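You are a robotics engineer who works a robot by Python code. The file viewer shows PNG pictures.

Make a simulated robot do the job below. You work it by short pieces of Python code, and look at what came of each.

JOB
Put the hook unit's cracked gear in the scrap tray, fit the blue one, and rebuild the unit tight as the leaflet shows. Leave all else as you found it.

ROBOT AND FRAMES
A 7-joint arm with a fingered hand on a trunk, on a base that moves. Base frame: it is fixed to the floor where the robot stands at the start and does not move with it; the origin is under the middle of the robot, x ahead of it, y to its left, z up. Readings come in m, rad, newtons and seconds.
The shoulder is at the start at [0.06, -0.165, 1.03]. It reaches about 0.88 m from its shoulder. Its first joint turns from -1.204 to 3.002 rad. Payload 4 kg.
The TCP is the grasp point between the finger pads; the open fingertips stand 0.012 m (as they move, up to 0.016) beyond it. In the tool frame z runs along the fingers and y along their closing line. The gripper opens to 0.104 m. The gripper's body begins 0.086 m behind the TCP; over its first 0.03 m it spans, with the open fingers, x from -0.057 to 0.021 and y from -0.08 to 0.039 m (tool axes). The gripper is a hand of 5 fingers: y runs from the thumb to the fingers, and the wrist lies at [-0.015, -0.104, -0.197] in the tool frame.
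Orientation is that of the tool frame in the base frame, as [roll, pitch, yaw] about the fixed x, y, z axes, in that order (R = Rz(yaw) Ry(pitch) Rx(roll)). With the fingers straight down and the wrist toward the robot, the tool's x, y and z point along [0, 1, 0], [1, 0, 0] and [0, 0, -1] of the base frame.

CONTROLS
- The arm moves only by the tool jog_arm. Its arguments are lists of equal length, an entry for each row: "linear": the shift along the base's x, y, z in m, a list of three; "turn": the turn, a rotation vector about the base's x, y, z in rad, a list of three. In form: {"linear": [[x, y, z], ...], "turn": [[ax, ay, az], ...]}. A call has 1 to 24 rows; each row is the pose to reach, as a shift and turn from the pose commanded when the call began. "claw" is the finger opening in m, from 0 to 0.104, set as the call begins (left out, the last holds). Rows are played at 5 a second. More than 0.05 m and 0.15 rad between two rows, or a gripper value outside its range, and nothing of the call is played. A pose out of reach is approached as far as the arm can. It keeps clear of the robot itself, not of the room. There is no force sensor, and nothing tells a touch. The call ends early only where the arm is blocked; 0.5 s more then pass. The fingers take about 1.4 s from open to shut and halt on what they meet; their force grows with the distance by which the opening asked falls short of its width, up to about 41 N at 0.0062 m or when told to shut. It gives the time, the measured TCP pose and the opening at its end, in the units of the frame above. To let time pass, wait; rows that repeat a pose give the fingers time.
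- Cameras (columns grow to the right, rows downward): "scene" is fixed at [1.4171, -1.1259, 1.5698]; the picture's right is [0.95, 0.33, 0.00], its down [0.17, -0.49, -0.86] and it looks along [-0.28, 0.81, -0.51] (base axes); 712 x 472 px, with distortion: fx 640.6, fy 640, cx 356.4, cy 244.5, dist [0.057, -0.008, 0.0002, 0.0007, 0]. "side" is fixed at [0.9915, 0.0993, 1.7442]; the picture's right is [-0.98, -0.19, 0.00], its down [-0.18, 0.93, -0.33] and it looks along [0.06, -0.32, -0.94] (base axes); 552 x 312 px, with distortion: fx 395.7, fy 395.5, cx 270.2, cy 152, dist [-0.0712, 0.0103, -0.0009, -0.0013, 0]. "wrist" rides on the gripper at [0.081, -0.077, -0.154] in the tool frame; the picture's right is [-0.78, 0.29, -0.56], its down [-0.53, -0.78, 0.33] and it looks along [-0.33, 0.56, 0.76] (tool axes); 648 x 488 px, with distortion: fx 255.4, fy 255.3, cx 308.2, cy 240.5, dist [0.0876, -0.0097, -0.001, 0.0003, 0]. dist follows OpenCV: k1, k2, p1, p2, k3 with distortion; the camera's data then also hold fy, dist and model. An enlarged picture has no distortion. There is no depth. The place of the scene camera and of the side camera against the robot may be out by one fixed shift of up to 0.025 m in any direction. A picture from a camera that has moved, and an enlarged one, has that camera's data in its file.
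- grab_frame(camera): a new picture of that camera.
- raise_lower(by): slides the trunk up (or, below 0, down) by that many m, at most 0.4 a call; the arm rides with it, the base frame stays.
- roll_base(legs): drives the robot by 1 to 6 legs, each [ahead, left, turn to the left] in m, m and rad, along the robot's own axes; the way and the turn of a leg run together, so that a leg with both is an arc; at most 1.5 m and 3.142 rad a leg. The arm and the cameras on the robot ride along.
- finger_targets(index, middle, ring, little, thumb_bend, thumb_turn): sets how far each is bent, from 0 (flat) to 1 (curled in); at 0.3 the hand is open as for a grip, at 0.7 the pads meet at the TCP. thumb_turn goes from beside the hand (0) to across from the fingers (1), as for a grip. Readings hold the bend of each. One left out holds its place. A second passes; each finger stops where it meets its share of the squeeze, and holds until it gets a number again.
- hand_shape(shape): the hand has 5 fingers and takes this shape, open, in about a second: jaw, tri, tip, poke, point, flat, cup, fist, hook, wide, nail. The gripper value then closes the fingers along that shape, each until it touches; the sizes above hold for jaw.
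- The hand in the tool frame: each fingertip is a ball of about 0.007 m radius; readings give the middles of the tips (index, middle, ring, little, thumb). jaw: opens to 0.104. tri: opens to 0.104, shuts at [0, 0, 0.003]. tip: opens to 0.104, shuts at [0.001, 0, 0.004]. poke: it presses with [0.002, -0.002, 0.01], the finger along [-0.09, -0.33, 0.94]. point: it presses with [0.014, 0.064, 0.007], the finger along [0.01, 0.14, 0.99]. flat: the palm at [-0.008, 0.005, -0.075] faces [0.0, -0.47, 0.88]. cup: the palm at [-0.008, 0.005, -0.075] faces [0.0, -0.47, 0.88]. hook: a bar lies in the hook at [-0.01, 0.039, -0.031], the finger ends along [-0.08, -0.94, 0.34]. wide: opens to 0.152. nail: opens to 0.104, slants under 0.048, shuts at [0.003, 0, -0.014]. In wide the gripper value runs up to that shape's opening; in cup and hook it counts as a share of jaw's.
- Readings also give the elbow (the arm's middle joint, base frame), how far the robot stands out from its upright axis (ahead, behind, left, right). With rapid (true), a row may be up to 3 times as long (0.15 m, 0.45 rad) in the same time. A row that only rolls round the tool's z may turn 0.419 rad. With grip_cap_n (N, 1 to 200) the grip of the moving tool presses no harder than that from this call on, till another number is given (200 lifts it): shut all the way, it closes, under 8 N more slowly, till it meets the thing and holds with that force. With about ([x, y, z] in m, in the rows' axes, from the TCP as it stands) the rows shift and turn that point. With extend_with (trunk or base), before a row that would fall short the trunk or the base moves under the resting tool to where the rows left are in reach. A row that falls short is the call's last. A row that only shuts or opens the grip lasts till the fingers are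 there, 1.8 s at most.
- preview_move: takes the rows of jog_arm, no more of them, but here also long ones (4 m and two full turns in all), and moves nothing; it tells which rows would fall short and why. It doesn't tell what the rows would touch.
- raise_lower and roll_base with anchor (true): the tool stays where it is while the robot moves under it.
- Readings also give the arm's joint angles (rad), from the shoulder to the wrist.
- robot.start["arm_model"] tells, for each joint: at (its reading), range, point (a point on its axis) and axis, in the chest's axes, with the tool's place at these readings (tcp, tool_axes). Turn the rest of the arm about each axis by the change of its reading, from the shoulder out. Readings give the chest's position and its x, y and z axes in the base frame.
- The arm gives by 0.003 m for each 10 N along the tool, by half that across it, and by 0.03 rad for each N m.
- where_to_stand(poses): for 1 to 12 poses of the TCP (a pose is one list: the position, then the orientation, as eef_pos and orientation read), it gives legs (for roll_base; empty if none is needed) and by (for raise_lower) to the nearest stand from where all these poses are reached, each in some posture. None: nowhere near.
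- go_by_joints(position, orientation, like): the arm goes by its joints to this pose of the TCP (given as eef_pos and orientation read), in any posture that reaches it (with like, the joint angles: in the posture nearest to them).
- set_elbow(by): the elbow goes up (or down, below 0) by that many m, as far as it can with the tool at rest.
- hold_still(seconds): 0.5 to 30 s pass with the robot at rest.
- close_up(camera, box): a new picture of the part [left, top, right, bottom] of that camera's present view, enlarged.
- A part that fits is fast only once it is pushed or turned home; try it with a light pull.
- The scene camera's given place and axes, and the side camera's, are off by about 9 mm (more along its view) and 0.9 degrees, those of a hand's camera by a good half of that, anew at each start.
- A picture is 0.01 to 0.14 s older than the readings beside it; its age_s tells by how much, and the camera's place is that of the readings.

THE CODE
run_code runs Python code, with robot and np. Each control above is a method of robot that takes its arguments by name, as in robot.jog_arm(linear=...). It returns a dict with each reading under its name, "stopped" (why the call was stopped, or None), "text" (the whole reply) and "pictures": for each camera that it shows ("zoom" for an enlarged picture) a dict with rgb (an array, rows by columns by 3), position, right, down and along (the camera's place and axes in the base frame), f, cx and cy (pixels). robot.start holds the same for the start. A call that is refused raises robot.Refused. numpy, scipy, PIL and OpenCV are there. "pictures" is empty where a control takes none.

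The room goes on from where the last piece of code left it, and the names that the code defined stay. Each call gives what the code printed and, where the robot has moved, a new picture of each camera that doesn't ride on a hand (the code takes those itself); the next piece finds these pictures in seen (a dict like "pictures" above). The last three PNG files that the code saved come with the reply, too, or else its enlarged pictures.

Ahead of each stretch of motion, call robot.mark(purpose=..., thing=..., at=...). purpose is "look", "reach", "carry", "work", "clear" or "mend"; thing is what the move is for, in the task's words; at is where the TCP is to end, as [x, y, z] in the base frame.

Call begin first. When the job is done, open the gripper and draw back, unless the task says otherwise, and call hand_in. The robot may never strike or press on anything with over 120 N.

Request:
begin()

```text
The code runs in /workdir/runs/start0.
time: 0.0
eef_pos: [0.2559, 0.1798, 1.0617]
orientation: [-3.14, -0.003, 1.574]
finger_gap: 0.1037
shape: jaw
bend: [0.3, 0.3, 0.3, 0.3, 0.3, 0.97]
fingertips: [[0.006, 0.0576, 0.0032], [-0.0109, 0.0592, 0.0048], [-0.0277, 0.0588, 0.0], [-0.043, 0.057, -0.0187], [0.0005, -0.0589, 0.002]]
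joint angles: [2.288, -0.098, -1.216, 1.92, 1.763, -1.869, 2.059]
elbow: [0.3081, -0.1127, 1.2589]
trunk travel left (down, up): [-0.525, 0.385]
robot x, y, heading: [-0.0014, -0.0002, -0.0]
stands out: [0.392, 0.24, 0.24, 0.24]
chest position: [0.0018, 0.0001, 1.0305]
chest axes: [[1.0, 0.0, -0.0016], [0.0, 1.0, 0.0003], [0.0016, -0.0003, 1.0]]
at 0 s; pictures: scene, side
```

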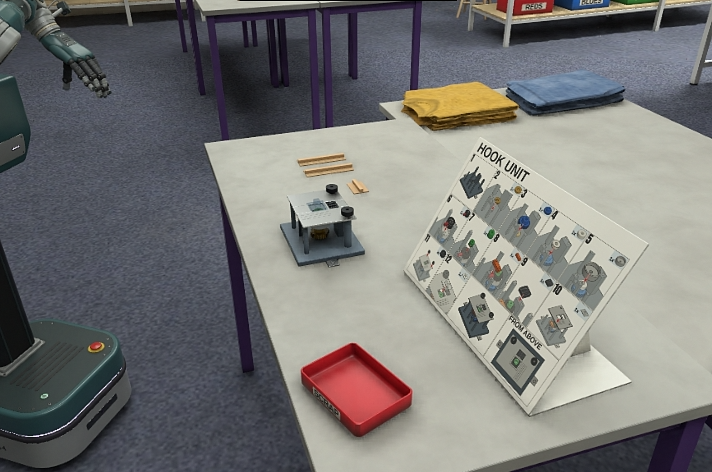

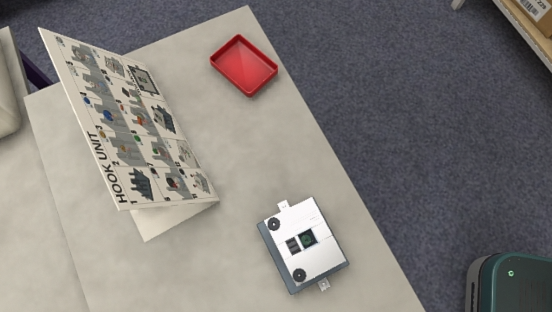

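```python
from PIL import Image
import cv2
print(robot.start.keys())
print(robot.start['arm_model'])
for k,v in robot.start['pictures'].items():
    print(k,{a:b for a,b in v.items() if a!='rgb'})
def save(p,name):
    Image.fromarray(p['rgb']).save(name)
r=robot.close_up(camera='scene',box=[400,130,660,420]); print(r['text']); save(r['pictures']['zoom'],'a.png'); print(r['pictures']['zoom']['rgb'].shape)
r=robot.close_up(camera='scene',box=[265,140,395,280]); save(r['pictures']['zoom'],'b.png')
r=robot.close_up(camera='side',box=[245,185,365,305]); save(r['pictures']['zoom'],'c.png')
```

```text
dict_keys(['stopped', 'text', 'time', 'eef_pos', 'orientation', 'finger_gap', 'shape', 'bend', 'fingertips', 'joint angles', 'elbow', 'trunk travel left (down, up)', 'robot x, y, heading', 'stands out', 'chest position', 'chest axes', 'pictures', 'arm_model'])
{'at': [2.28865, -0.09826, -1.21597, 1.91934, 1.76278, -1.86925, 2.05931], 'range': [[-1.15192, 2.96706], [-0.40143, 2.56563], [-2.56563, 2.56563], [0.03491, 2.51327], [-2.86234, 2.86234], [-2.00713, 2.00713], [-3.00197, 3.00197]], 'point': [[0.0583, -0.0947, 0.0], [0.0583, -0.1647, 0.0], [0.1347, -0.1547, 0.0669], [0.3068, -0.1126, 0.227], [0.264, -0.018, 0.2371], [0.1474, 0.1656, 0.2293], [0.1806, 0.1656, 0.1855]], 'axis': [[0.0, -1.0, 0.0003], [0.659, -0.0002, -0.7521], [0.7485, 0.0983, 0.6558], [-0.5923, -0.3455, 0.7279], [-0.5359, 0.8436, -0.0357], [0.7036, 0.4695, 0.5334], [0.6036, 0.0012, -0.7973]], 'slides': [False, False, False, False, False, False, False], 'tcp': [0.2523, 0.1808, 0.0323], 'tool_axes': [[-0.0009, 1.0, 0.0008], [1.0, 0.0009, 0.0022], [0.0022, 0.0008, -1.0]]}
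scene {'position': array([ 1.4171, -1.1259,  1.5698]), 'right': array([0.9454, 0.3258, 0.    ]), 'down': array([ 0.1673, -0.4855, -0.858 ]), 'along': array([-0.2796,  0.8112, -0.5136]), 'f': 640.6, 'cx': 356.4, 'cy': 244.5, 'fy': 640.0, 'dist': array([ 0.057 , -0.008 ,  0.0002,  0.0007,  0.    ]), 'model': 'radial', 'age_s': 0.028}
wrist {'position': array([0.1777, 0.2599, 1.2176]), 'right': array([ 0.2978, -0.7772,  0.5543]), 'down': array([-0.7769, -0.5347, -0.3323]), 'along': array([ 0.5547, -0.3318, -0.7631]), 'f': 255.4, 'cx': 308.2, 'cy': 240.5, 'fy': 255.3, 'dist': array([ 0.0876, -0.0097, -0.001 ,  0.0003,  0.    ]), 'model': 'radial', 'age_s': 0.027}
side {'position': array([0.9915, 0.0993, 1.7442]), 'right': array([-0.9819, -0.1895,  0.    ]), 'down': array([-0.1789,  0.9272, -0.329 ]), 'along': array([ 0.0623, -0.323 , -0.9443]), 'f': 395.7, 'cx': 270.2, 'cy': 152.0, 'fy': 395.5, 'dist': array([-0.0712,  0.0103, -0.0009, -0.0013,  0.    ]), 'model': 'radial', 'age_s': 0.032}
1.64 times; it has an f, cx and cy of its own
(475, 712, 3)
at 0 s; pictures: a.png, b.png, c.png
```

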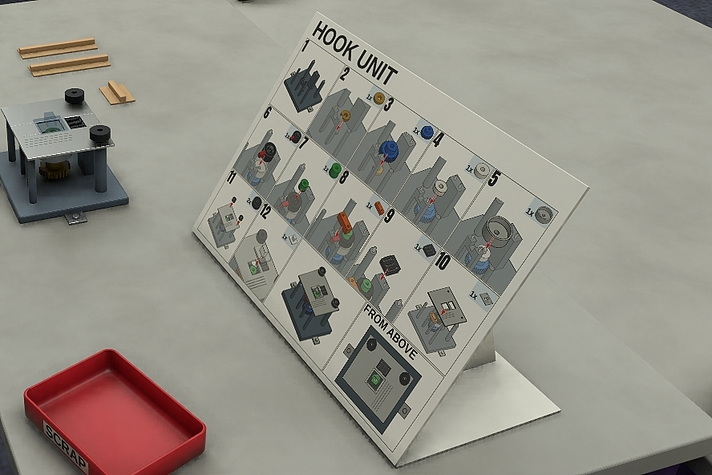

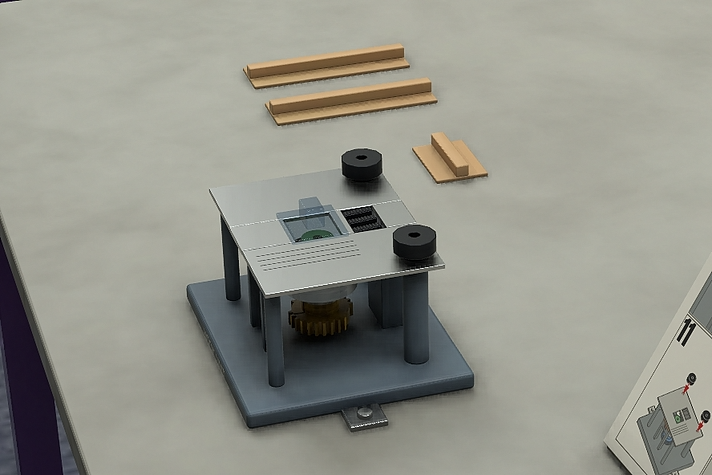

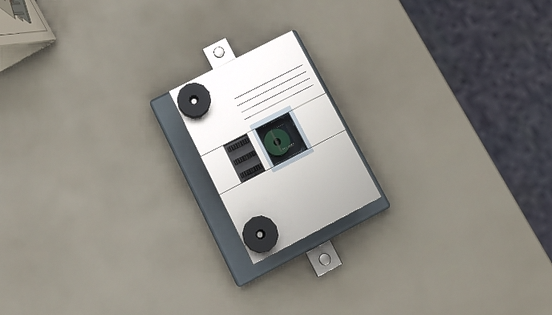

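```python
def zoom(cam,box,name=None):
    r=robot.close_up(camera=cam,box=box); p=r['pictures']['zoom']
    if name: save(p,name)
    return p
zs=[]
zs.append(zoom('scene',[440,145,558,224],'a.png'))
zs.append(zoom('scene',[490,175,608,254],'b.png'))
zs.append(zoom('scene',[535,220,653,299],'c.png'))
```

```text
at 0 s; pictures: a.png, b.png, c.png
```

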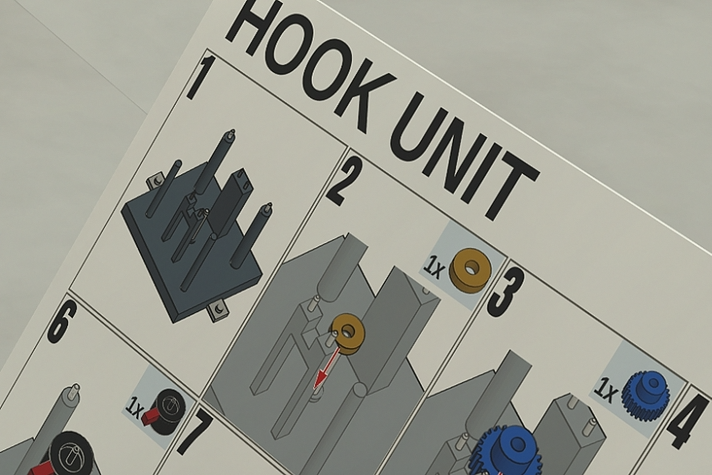

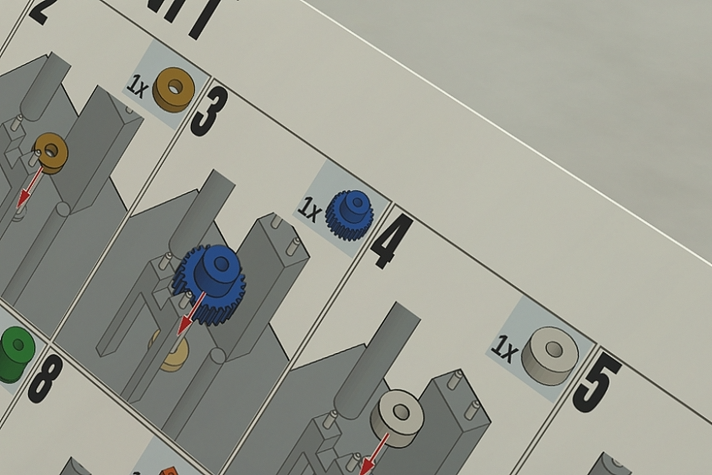

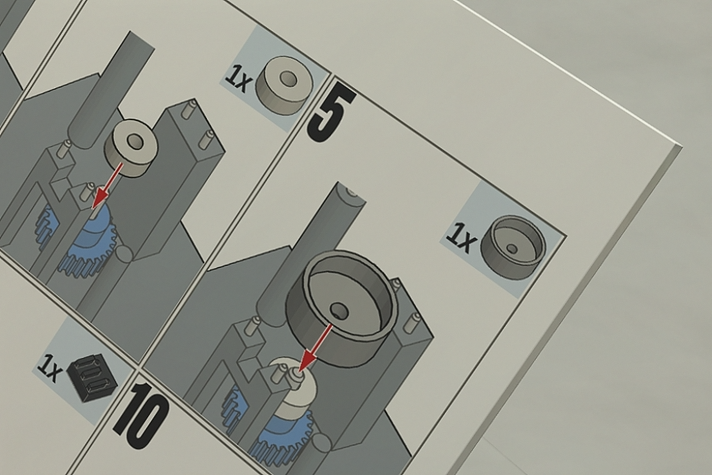

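```python
def Rm(p): return np.array([p['right'],p['down'],p['along']],float)
def ray(p,u,v):
    fy=p.get('fy',p['f'])
    if 'dist' in p and p['dist'] is not None and np.any(p['dist']):
        K=np.array([[p['f'],0,p['cx']],[0,fy,p['cy']],[0,0,1]])
        x,y=cv2.undistortPoints(np.array([[[u,v]]],float),K,np.array(p['dist'],float))[0,0]
    else:
        x,y=(u-p['cx'])/p['f'],(v-p['cy'])/fy
    d=Rm(p).T@np.array([x,y,1.]); return d/np.linalg.norm(d)
def proj(p,P):
    P=np.atleast_2d(np.array(P,float)); c=(P-p['position'])@Rm(p).T
    x=c[:,0]/c[:,2]; y=c[:,1]/c[:,2]
    if 'dist' in p and p['dist'] is not None and np.any(p['dist']):
        k1,k2,p1,p2,k3=p['dist']; r2=x*x+y*y; s=1+k1*r2+k2*r2**2+k3*r2**3
        x,y=x*s+2*p1*x*y+p2*(r2+2*x*x), y*s+p1*(r2+2*y*y)+2*p2*x*y
    return np.stack([p['f']*x+p['cx'],p.get('fy',p['f'])*y+p['cy']],1)
def onz(p,u,v,z):
    d=ray(p,u,v); t=(z-p['position'][2])/d[2]; return p['position']+t*d
def tri(obs):
    A=np.zeros((3,3));b=np.zeros(3)
    for p,u,v in obs:
        d=ray(p,u,v);M=np.eye(3)-np.outer(d,d);A+=M;b+=M@p['position']
    X=np.linalg.solve(A,b)
    return X,[float(np.linalg.norm(np.cross(ray(p,u,v),X-p['position']))) for p,u,v in obs]
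S0=robot.start['pictures']['scene'];D0=robot.start['pictures']['side']
print({a:b for a,b in zs[0].items() if a!='rgb'})
cs=[(481,138),(649,244),(529,415),(404,272)]
cd=[(118,209),(39,28),(145,72),(218,199)]
C=[]
for a,b in zip(cs,cd):
    X,e=tri([(S0,*a),(D0,*b)]);print(X,e);C.append(X)
# homography
rs=[ray(S0,*a) for a in cs]
def nrm(d): c=Rm(S0)@d; return c[:2]/c[2]
W,H=2100,1500
Hm=cv2.getPerspectiveTransform(np.float32([[0,0],[W,0],[W,H],[0,H]]),np.float32([nrm(d) for d in rs]))
uu,vv=np.meshgrid(np.arange(W),np.arange(H))
q=np.stack([uu,vv,np.ones_like(uu)],-1)@Hm.T
q=q/q[...,2:]
dirs=q@Rm(S0)
out=np.zeros((H,W,3),np.float32);wt=np.zeros((H,W),np.float32)
for x0 in range(395,650,90):
  for y0 in range(130,420,60):
    p=zoom('scene',[x0,y0,min(x0+118,712),y0+79])
    uv=proj(p,p['position']+dirs.reshape(-1,3)).reshape(H,W,2).astype(np.float32)
    h,w=p['rgb'].shape[:2]
    m=np.clip(np.minimum(np.minimum(uv[...,0],w-1-uv[...,0]),np.minimum(uv[...,1],h-1-uv[...,1])),0,60)
    im=cv2.remap(p['rgb'],uv[...,0],uv[...,1],cv2.INTER_CUBIC)
    out+=im*m[...,None];wt+=m
leaf=np.clip(out/np.maximum(wt,1e-6)[...,None],0,255).astype(np.uint8)
Image.fromarray(leaf).save('leaf.png')
```

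```text
{'position': array([ 1.4171, -1.1259,  1.5698]), 'right': array([0.9454, 0.3258, 0.    ]), 'down': array([ 0.1673, -0.4855, -0.858 ]), 'along': array([-0.2796,  0.8112, -0.5136]), 'f': 3850.4, 'cx': -496.9, 'cy': 597.2, 'age_s': 0.028}
[1.26139567 0.02860974 1.11810343] [0.0059096016589465766, 0.005909601658946574]
[ 1.53845611 -0.28469306  1.11323373] [0.00972358180198514, 0.009723581801985463]
[ 1.42658975 -0.36735217  0.83608785] [0.008077921095816199, 0.008077921095816405]
[ 1.15025442 -0.06911209  0.85427565] [0.004401774200633162, 0.004401774200632917]
at 0 s; pictures: none, as the robot has not moved
```

```python
Image.fromarray(leaf[120:620,0:1300]).save('a.png')
Image.fromarray(leaf[560:1060,0:1300]).save('b.png')
Image.fromarray(leaf[1000:1500,0:1000]).save('c.png')
```

```text
at 0 s; pictures: a.png, b.png, c.png
```

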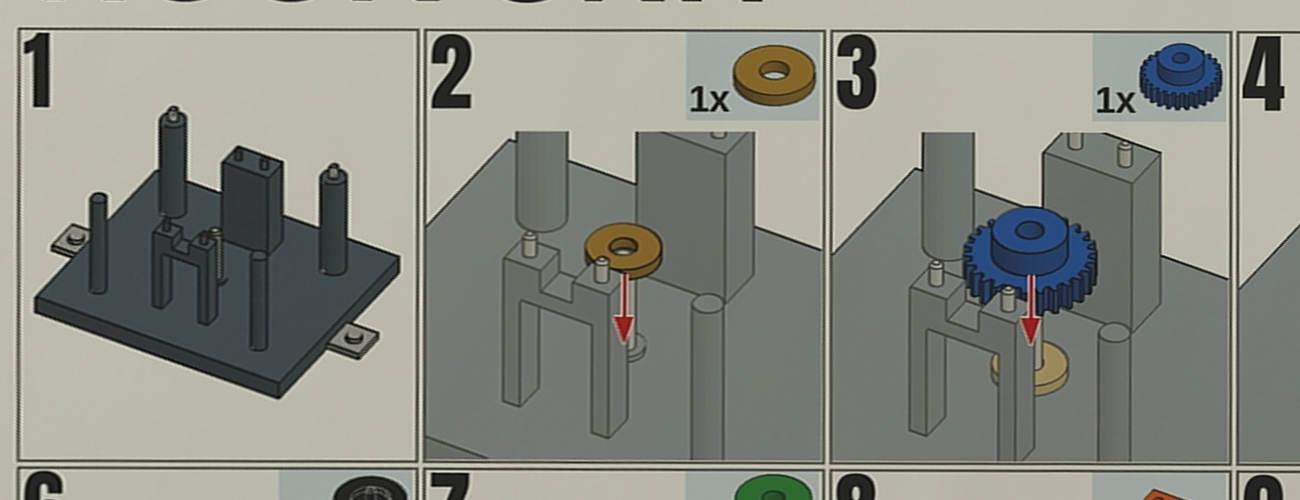

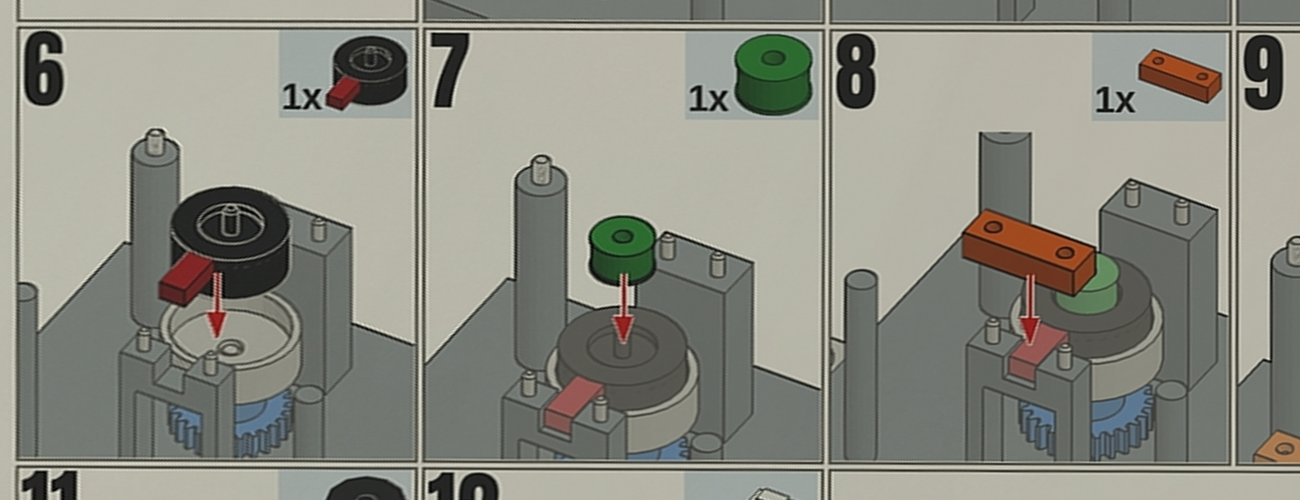

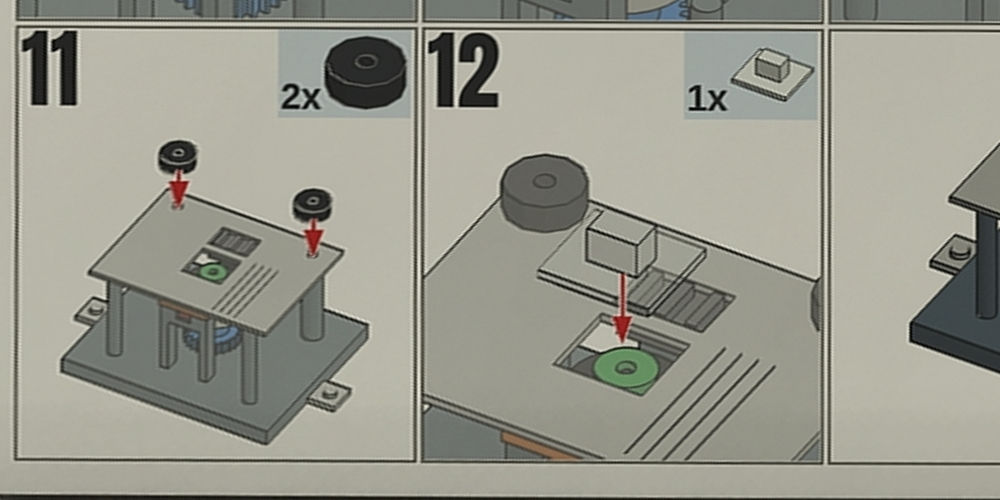

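View /workdir/runs/start0/leaf.png

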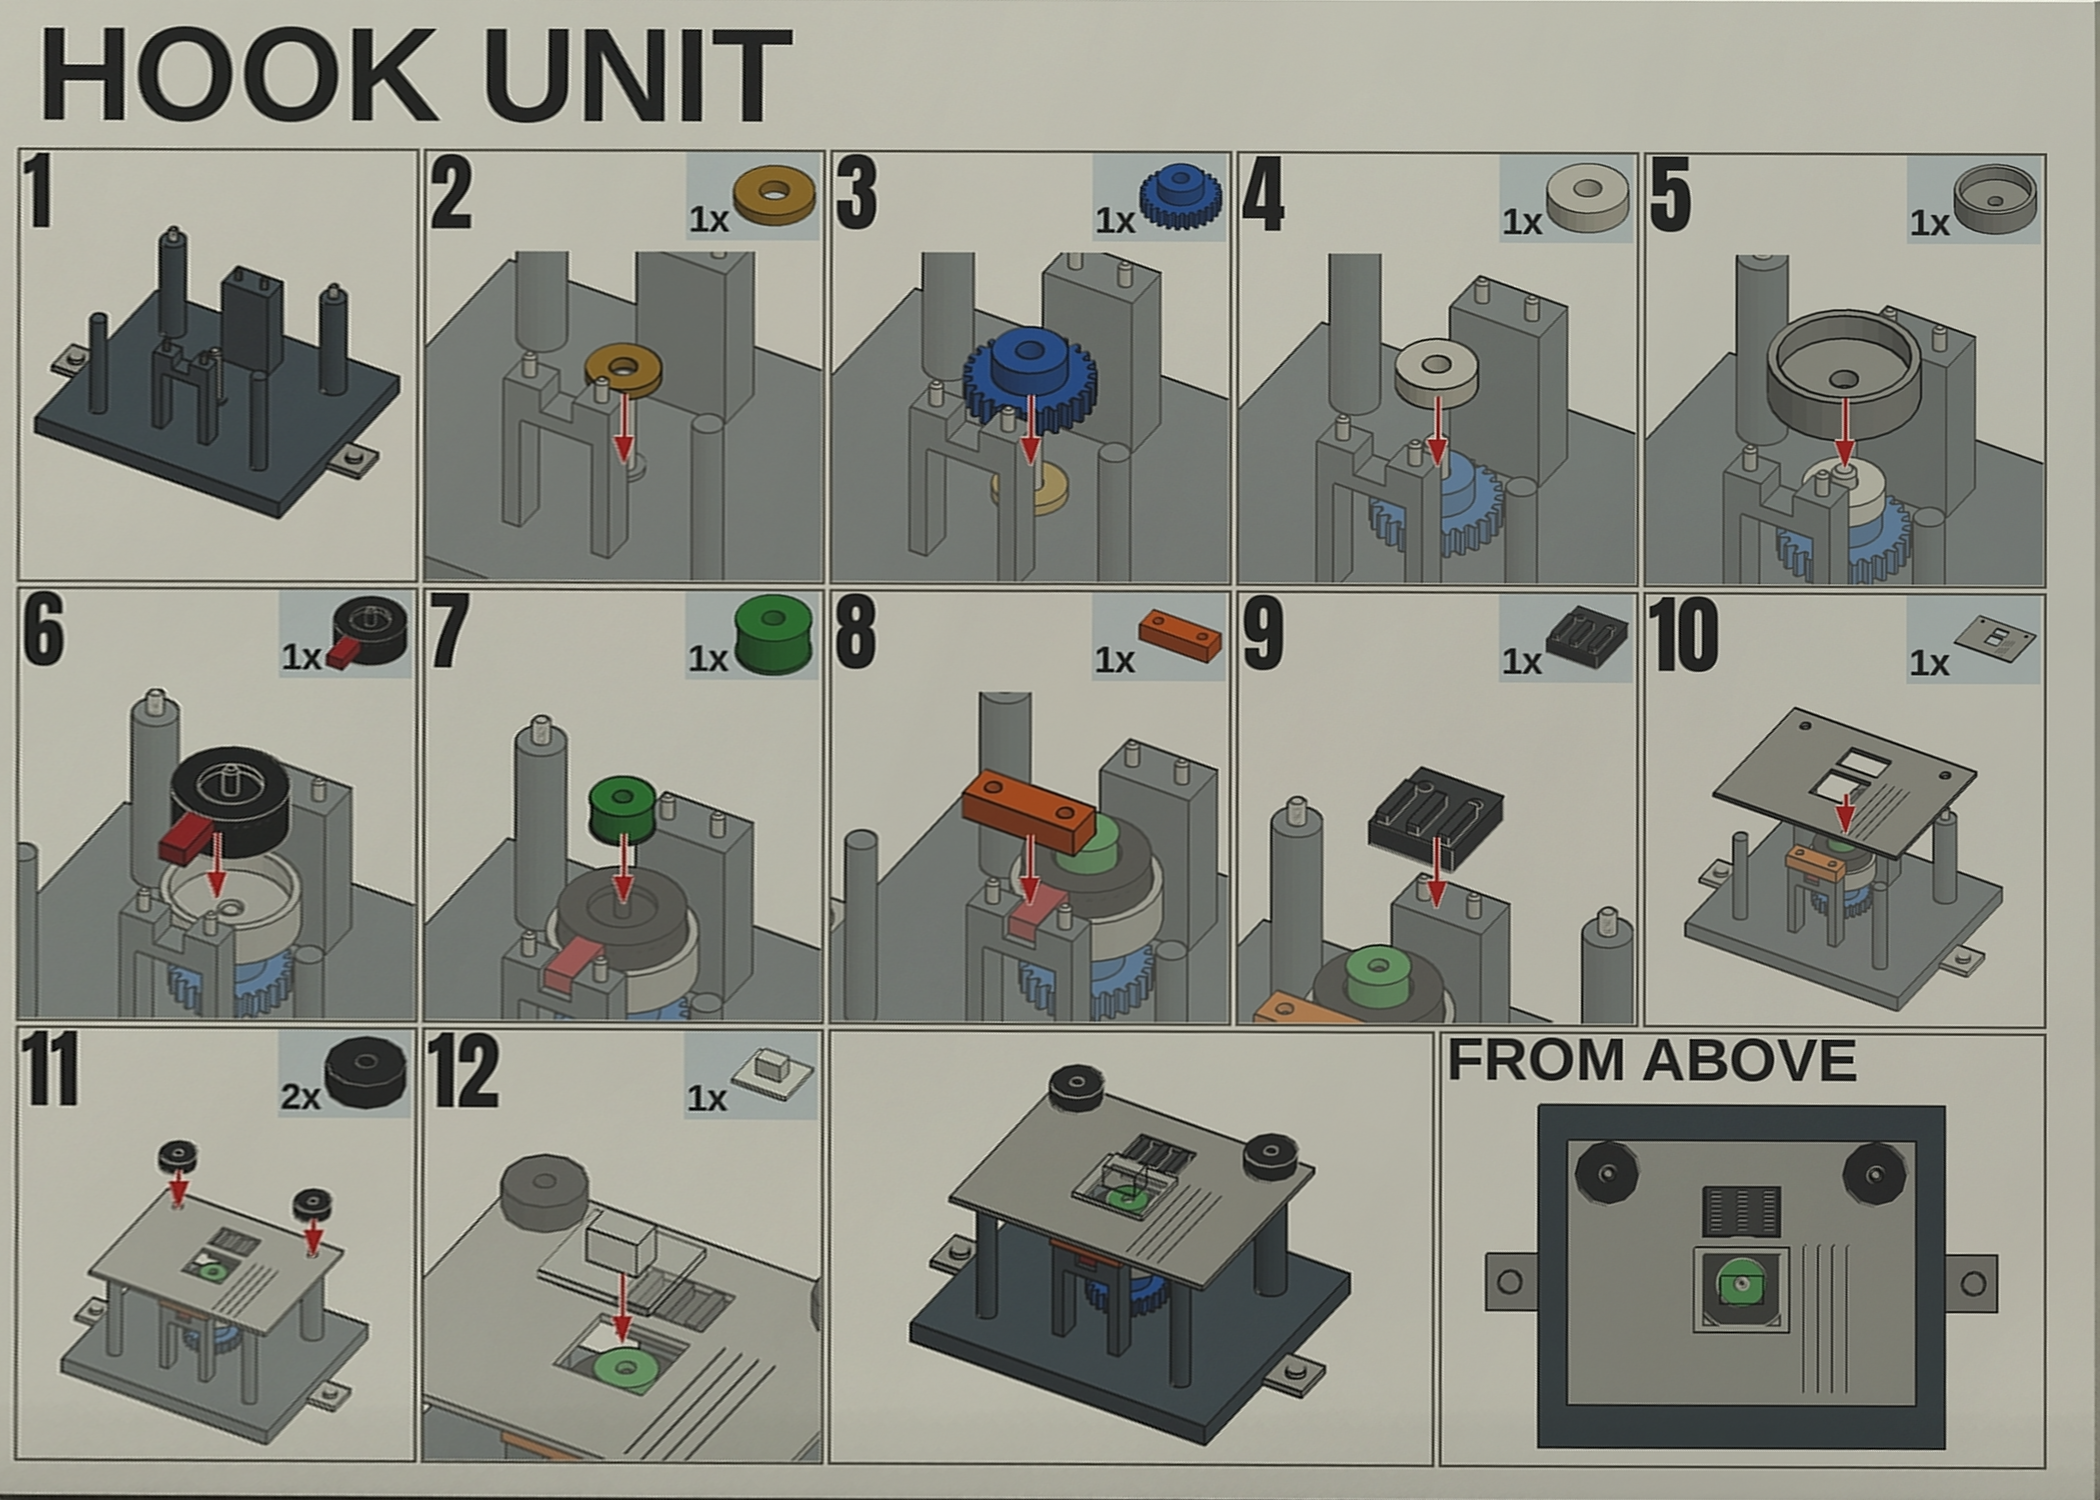

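```python
r=robot.grab_frame(camera='wrist'); W0=r['pictures']['wrist']; save(W0,'a.png')
zoom('scene',[270,170,388,280],'b.png')
zoom('scene',[280,135,398,214],'c.png')
```

```text
at 0 s; pictures: a.png, b.png, c.png
```

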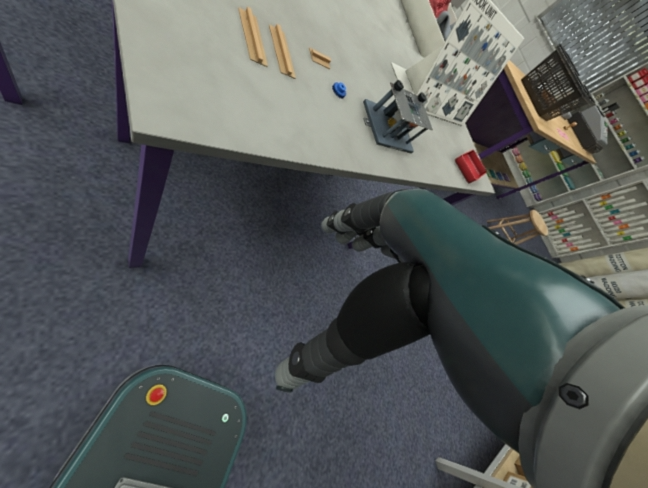

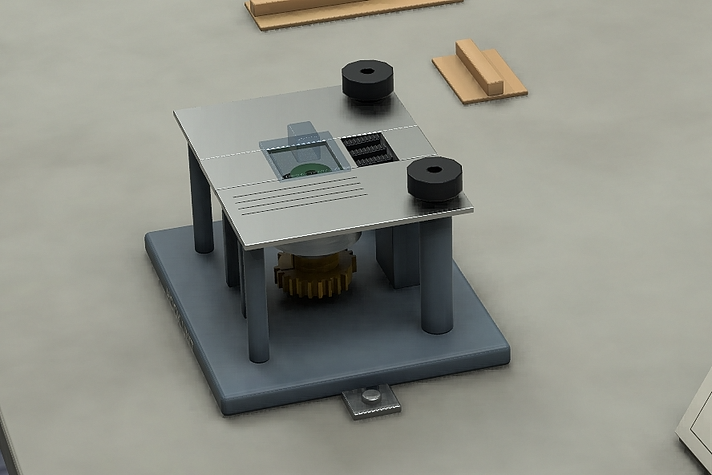

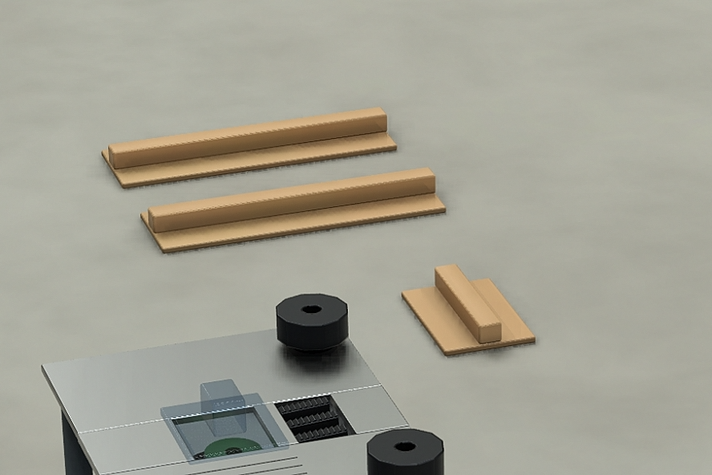

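```python
Wz1=zoom('wrist',[345,70,453,151],'a.png')
Wz2=zoom('wrist',[230,0,370,105],'b.png')
Dz=zoom('side',[240,190,370,300],'c.png')
Sz=zoom('scene',[270,170,388,280])
for p in (Wz1,Wz2,Dz,Sz): print({a:b for a,b in p.items() if a!='rgb'},p['rgb'].shape)
```

```text
{'position': array([0.1777, 0.2599, 1.2176]), 'right': array([ 0.2978, -0.7772,  0.5543]), 'down': array([-0.7769, -0.5347, -0.3323]), 'along': array([ 0.5547, -0.3318, -0.7631]), 'f': 1585.8, 'cx': -220.1, 'cy': 1022.1, 'age_s': 0.027} (488, 648, 3)
{'position': array([0.1777, 0.2599, 1.2176]), 'right': array([ 0.2978, -0.7772,  0.5543]), 'down': array([-0.7769, -0.5347, -0.3323]), 'along': array([ 0.5547, -0.3318, -0.7631]), 'f': 1217.6, 'cx': 361.6, 'cy': 1095.4, 'age_s': 0.027} (488, 648, 3)
{'position': array([0.9915, 0.0993, 1.7442]), 'right': array([-0.9819, -0.1895,  0.    ]), 'down': array([-0.1789,  0.9272, -0.329 ]), 'along': array([ 0.0623, -0.323 , -0.9443]), 'f': 1105.9, 'cx': 176.6, 'cy': -106.4, 'age_s': 0.032} (315, 552, 3)
{'position': array([ 1.4171, -1.1259,  1.5698]), 'right': array([0.9454, 0.3258, 0.    ]), 'down': array([ 0.1673, -0.4855, -0.858 ]), 'along': array([-0.2796,  0.8112, -0.5136]), 'f': 2761.7, 'cx': 473.8, 'cy': 321.3, 'age_s': 0.028} (475, 712, 3)
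at 0 s; pictures: a.png, b.png, c.png
```

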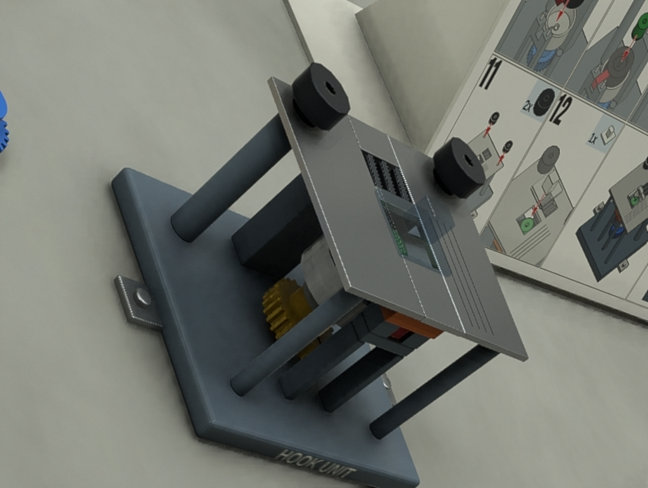

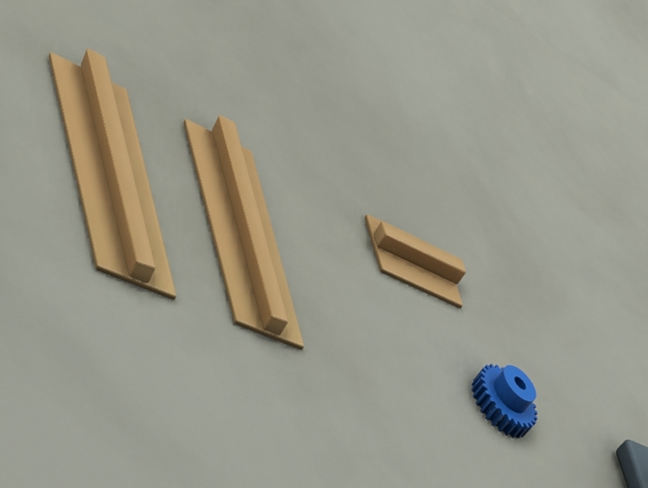

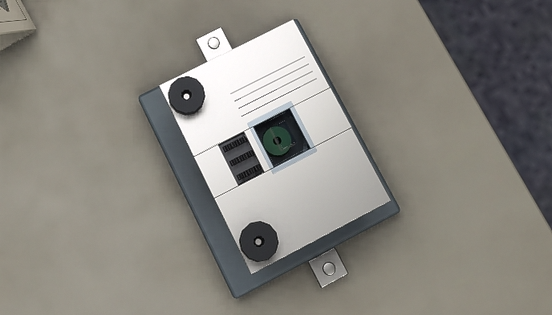

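```python
np.set_printoptions(precision=4,suppress=True,linewidth=160)
pts={'FL':[(Sz,174,110),(Dz,390,201),(Wz1,347,288)],
'FR':[(Sz,245,247),(Dz,294,19),(Wz1,527,358)],
'BR':[(Sz,473,209),(Dz,160,85)],
'BL':[(Dz,252,274),(Wz1,272,78)],
'nutL':[(Sz,368,71),(Dz,258,241),(Wz1,331,88)],
'nutR':[(Sz,435,168),(Dz,186,96),(Wz1,468,160)],
'boltL':[(Dz,329,269),(Wz1,144,296)],
'boltR':[(Dz,213,43),(Sz,371,395)],
}
PP={}
for k,o in pts.items():
    X,e=tri(o);PP[k]=X;print(k,X,np.array(e))
print(np.linalg.norm(PP['FL']-PP['FR']),np.linalg.norm(PP['FR']-PP['BR']),np.linalg.norm(PP['nutL']-PP['nutR']))
def big(p,name,s=2,crop=None):
    im=p['rgb']
    if crop: im=im[crop[1]:crop[3],crop[0]:crop[2]]
    Image.fromarray(cv2.resize(im,None,fx=s,fy=s,interpolation=cv2.INTER_CUBIC)).save(name)
Dz2=zoom('side',[258,205,350,257]);big(Dz2,'a.png')
Dz3=zoom('side',[258,245,350,297]);big(Dz3,'b.png')
Sz2=zoom('scene',[265,180,383,259]);big(Sz2,'c.png')
```

```text
FL [0.8578 0.0194 0.9414] [0.0038 0.0035 0.0024]
FR [ 0.9455 -0.0966  0.9406] [0.0054 0.0051 0.0039]
BR [ 1.0332 -0.028   0.9364] [0.0048 0.0048]
BL [0.9414 0.0856 0.947 ] [0.0009 0.0009]
nutL [0.946  0.0637 0.9571] [0.0046 0.0044 0.0028]
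nutR [ 1.013  -0.024   0.9563] [0.0053 0.0052 0.0036]
boltL [0.8806 0.0701 0.8703] [0.0008 0.0008]
boltR [ 1.0007 -0.0823  0.8569] [0.0042 0.0042]
0.14543717268016615 0.11145764339605801 0.11032092156011801
at 0 s; pictures: a.png, b.png, c.png
```

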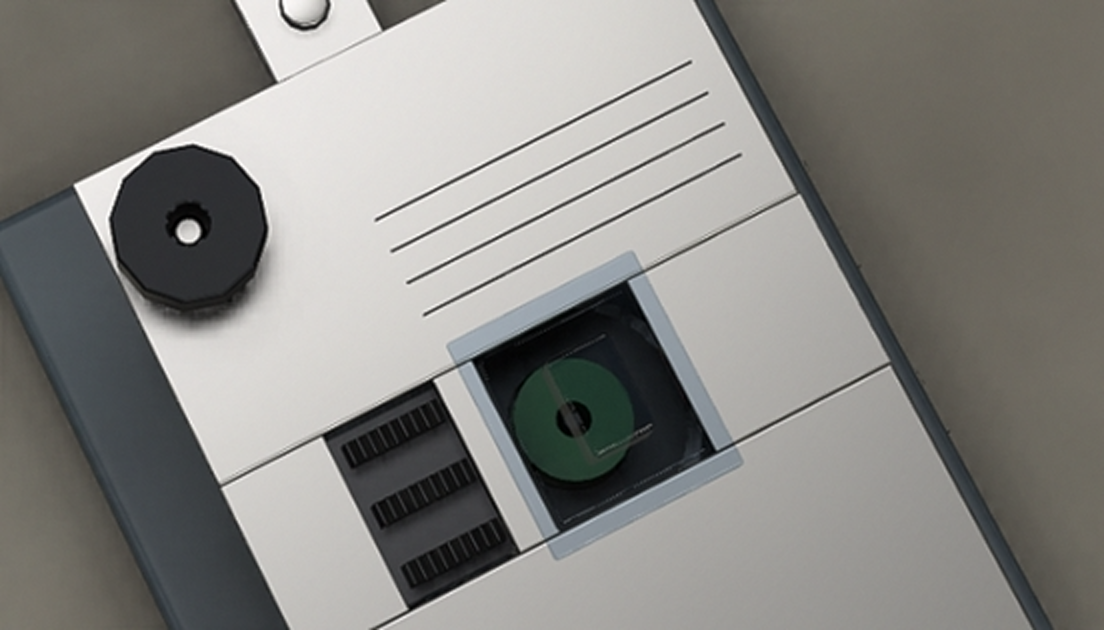

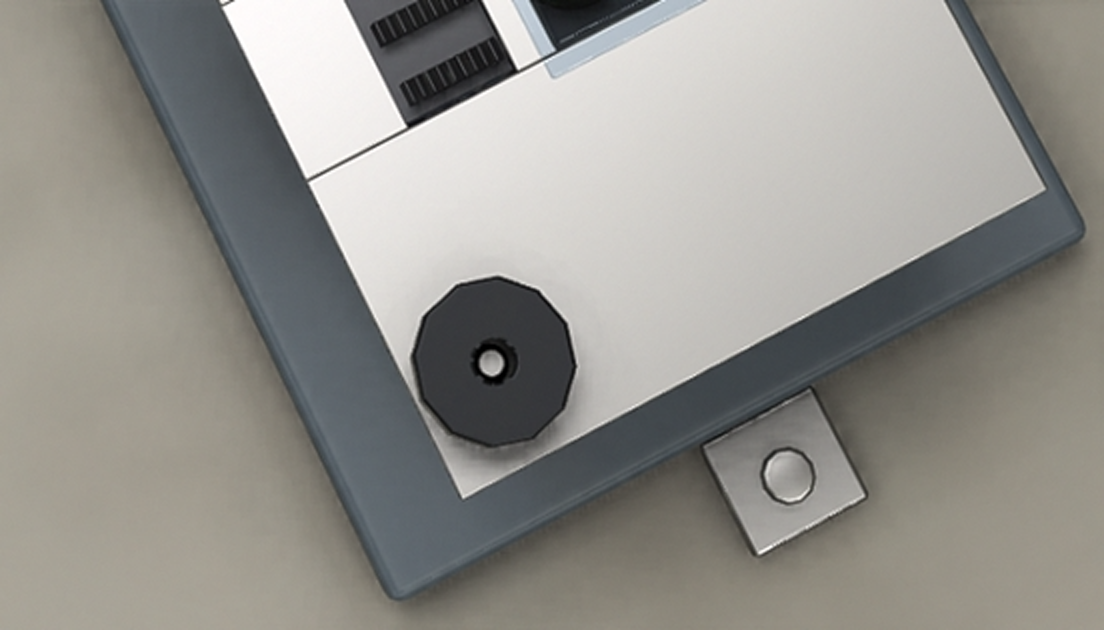

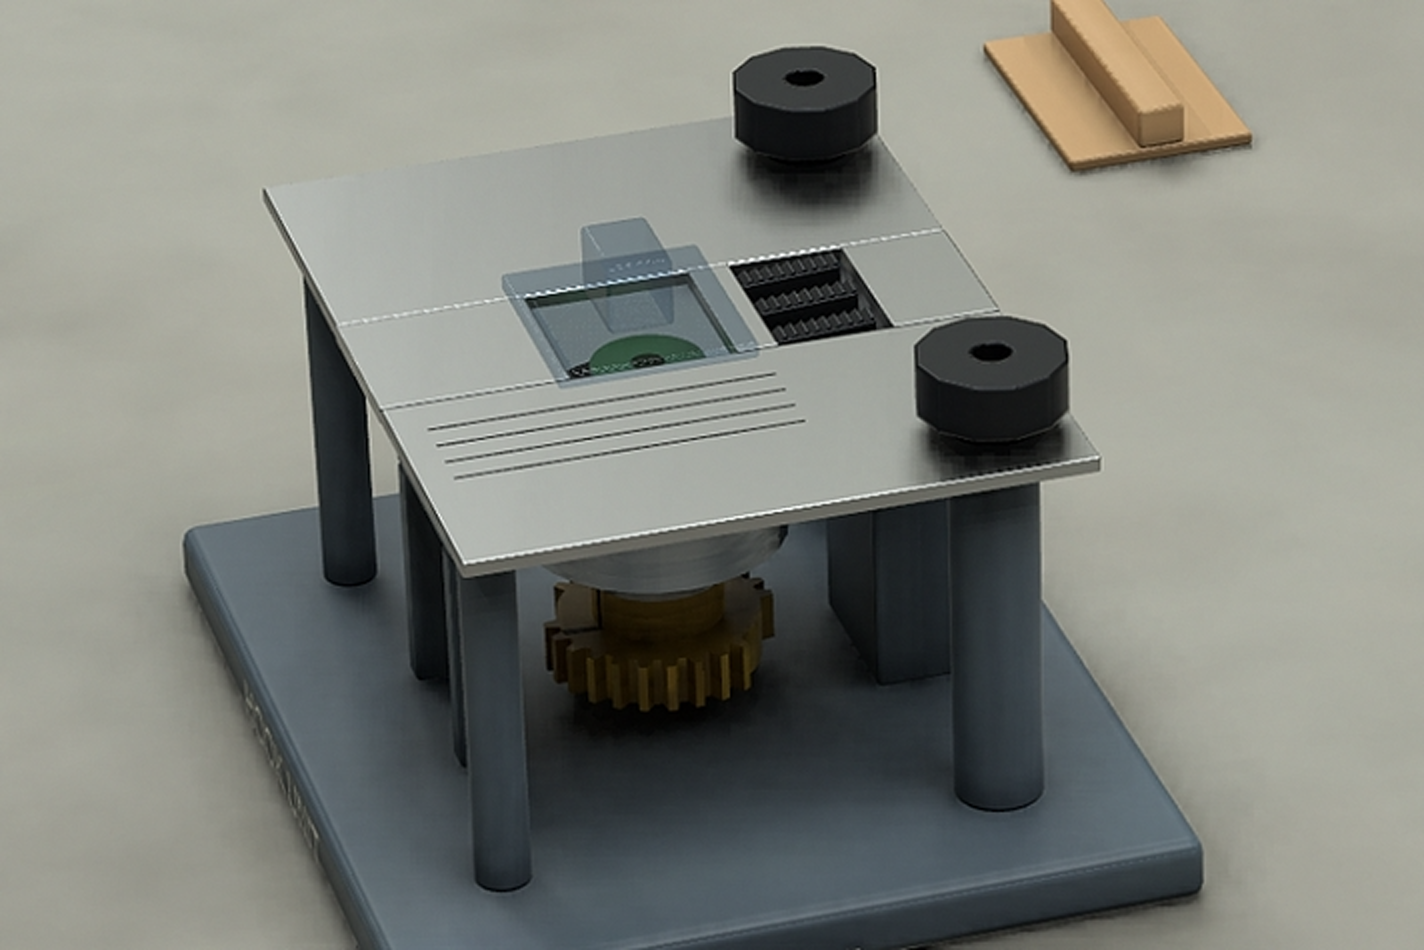

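```python
Sz3=zoom('scene',[280,135,398,214])
o={'rail1_a':[(Sz3,123,186),(Wz2,175,297)],'rail1_b':[(Sz3,102,153),(Wz2,97,267)],'rail1_c':[(Sz3,396,148),(Wz2,127,88)],
'rail2_a':[(Sz3,163,251),(Wz2,303,347)],'rail2_b':[(Sz3,141,216),(Wz2,234,322)],
'rail3_a':[(Sz3,447,353),(Wz2,462,306)],'rail3_b':[(Sz3,402,294),(Wz2,382,271)],
'tabcorner':[(S0,205,144),(W0,133,134)],
'tabcorner2':[(D0,247,5),(W0,494,192)],
}
for k,v in o.items():
    X,e=tri(v);PP[k]=X;print(k,X,np.array(e))
zt=0.856
print('gear',onz(Wz2,520,383,zt+0.02))
for u,v in [(205,144),(320,470),(390,119),(712,411),(488,470)]: print('tab',onz(S0,u,v,zt))
for u,v in [(247,5),(424,311),(130,52)]: print('tabD',onz(D0,u,v,zt))
for u,v in [(301,370),(354,343),(412,391),(359,426)]: print('tray',onz(S0,u,v,zt+0.025))
for u,v in [(210,61),(240,34),(279,68),(251,96)]: print('trayD',onz(D0,u,v,zt+0.025))
c0=(PP['FL']+PP['BR'])/2
Yu=np.array([np.cos(np.radians(37.5)),np.sin(np.radians(37.5)),0]);Xu=np.array([Yu[1],-Yu[0],0])
def toU(P): d=np.array(P)-c0; return np.array([d@Xu,d@Yu,P[2]])
print(c0)
for k,v in PP.items(): print(k,toU(v))
print('gear',toU(onz(Wz2,520,383,zt+0.02)),'tray',toU(onz(S0,356,383,zt+.025)),'robot',toU([0,0,0]))
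for X in C: print('leaf',toU(X))
for u,v in [(205,144),(320,470),(390,119),(712,411),(488,470)]: print('tab',toU(onz(S0,u,v,zt)))
```

```text
rail1_a [0.7524 0.3373 0.8611] [0.001 0.001]
rail1_b [0.7286 0.3681 0.8611] [0.0009 0.0009]
rail1_c [0.8555 0.4142 0.8628] [0.0011 0.0011]
rail2_a [0.7961 0.2801 0.8607] [0.0012 0.0012]
rail2_b [0.7721 0.3116 0.8601] [0.0009 0.0009]
rail3_a [0.9461 0.2247 0.8609] [0.0005 0.0005]
rail3_b [0.9094 0.2713 0.8609] [0.0003 0.0003]
tabcorner [0.4214 0.4018 0.8549] [0.0003 0.0003]
tabcorner2 [ 1.1924 -0.611   0.8617] [0.0011 0.0011]
gear [0.8986 0.1773 0.876 ]
tab [0.4231 0.3988 0.856 ]
tab [ 1.1763 -0.5795  0.856 ]
tab [0.8743 0.7802 0.856 ]
tab [ 1.6872 -0.2831  0.856 ]
tab [ 1.3917 -0.5043  0.856 ]
tabD [ 1.1942 -0.6143  0.856 ]
tabD [0.6601 0.0859 0.856 ]
tabD [ 1.4664 -0.409   0.856 ]
tray [ 1.0851 -0.4303  0.881 ]
tray [ 1.1424 -0.3412  0.881 ]
tray [ 1.262  -0.4183  0.881 ]
tray [ 1.2088 -0.5103  0.881 ]
trayD [ 1.2436 -0.406   0.881 ]
trayD [ 1.1867 -0.4996  0.881 ]
trayD [ 1.069  -0.4188  0.881 ]
trayD [ 1.1216 -0.3288  0.881 ]
[ 0.9455 -0.0043  0.9389]
FL [-0.0722 -0.0552  0.9414]
FR [ 0.0733 -0.0562  0.9406]
BR [0.0722 0.0552 0.9364]
BL [-0.0738  0.0515  0.947 ]
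nutL [-0.0536  0.0418  0.9571]
nutR [0.0567 0.0416 0.9563]
boltL [-0.0985 -0.0062  0.8703]
boltR [ 0.0955 -0.0037  0.8569]
rail1_a [-0.3885  0.0547  0.8611]
rail1_b [-0.4275  0.0546  0.8611]
rail1_c [-0.3868  0.1834  0.8628]
rail2_a [-0.3166  0.0546  0.8607]
rail2_b [-0.3562  0.0547  0.8601]
rail3_a [-0.1813  0.1399  0.8609]
rail3_b [-0.2406  0.1392  0.8609]
tabcorner [-0.6412 -0.1686  0.8549]
tabcorner2 [ 0.6316 -0.1734  0.8617]
gear [-0.1726  0.0734  0.876 ] tray [ 0.4781 -0.0758  0.881 ] robot [-0.579  -0.7475  0.    ]
leaf [0.1662 0.2706 1.1181]
leaf [0.5834 0.2997 1.1132]
leaf [0.5809 0.1607 0.8361]
leaf [0.1761 0.123  0.8543]
tab [-0.6378 -0.1691  0.856 ]
tab [ 0.5968 -0.167   0.856 ]
tab [-0.6657  0.4211  0.856 ]
tab [0.6727 0.4187 0.856 ]
tab [0.6683 0.0496 0.856 ]
at 0 s; pictures: 033_zoom.png
```

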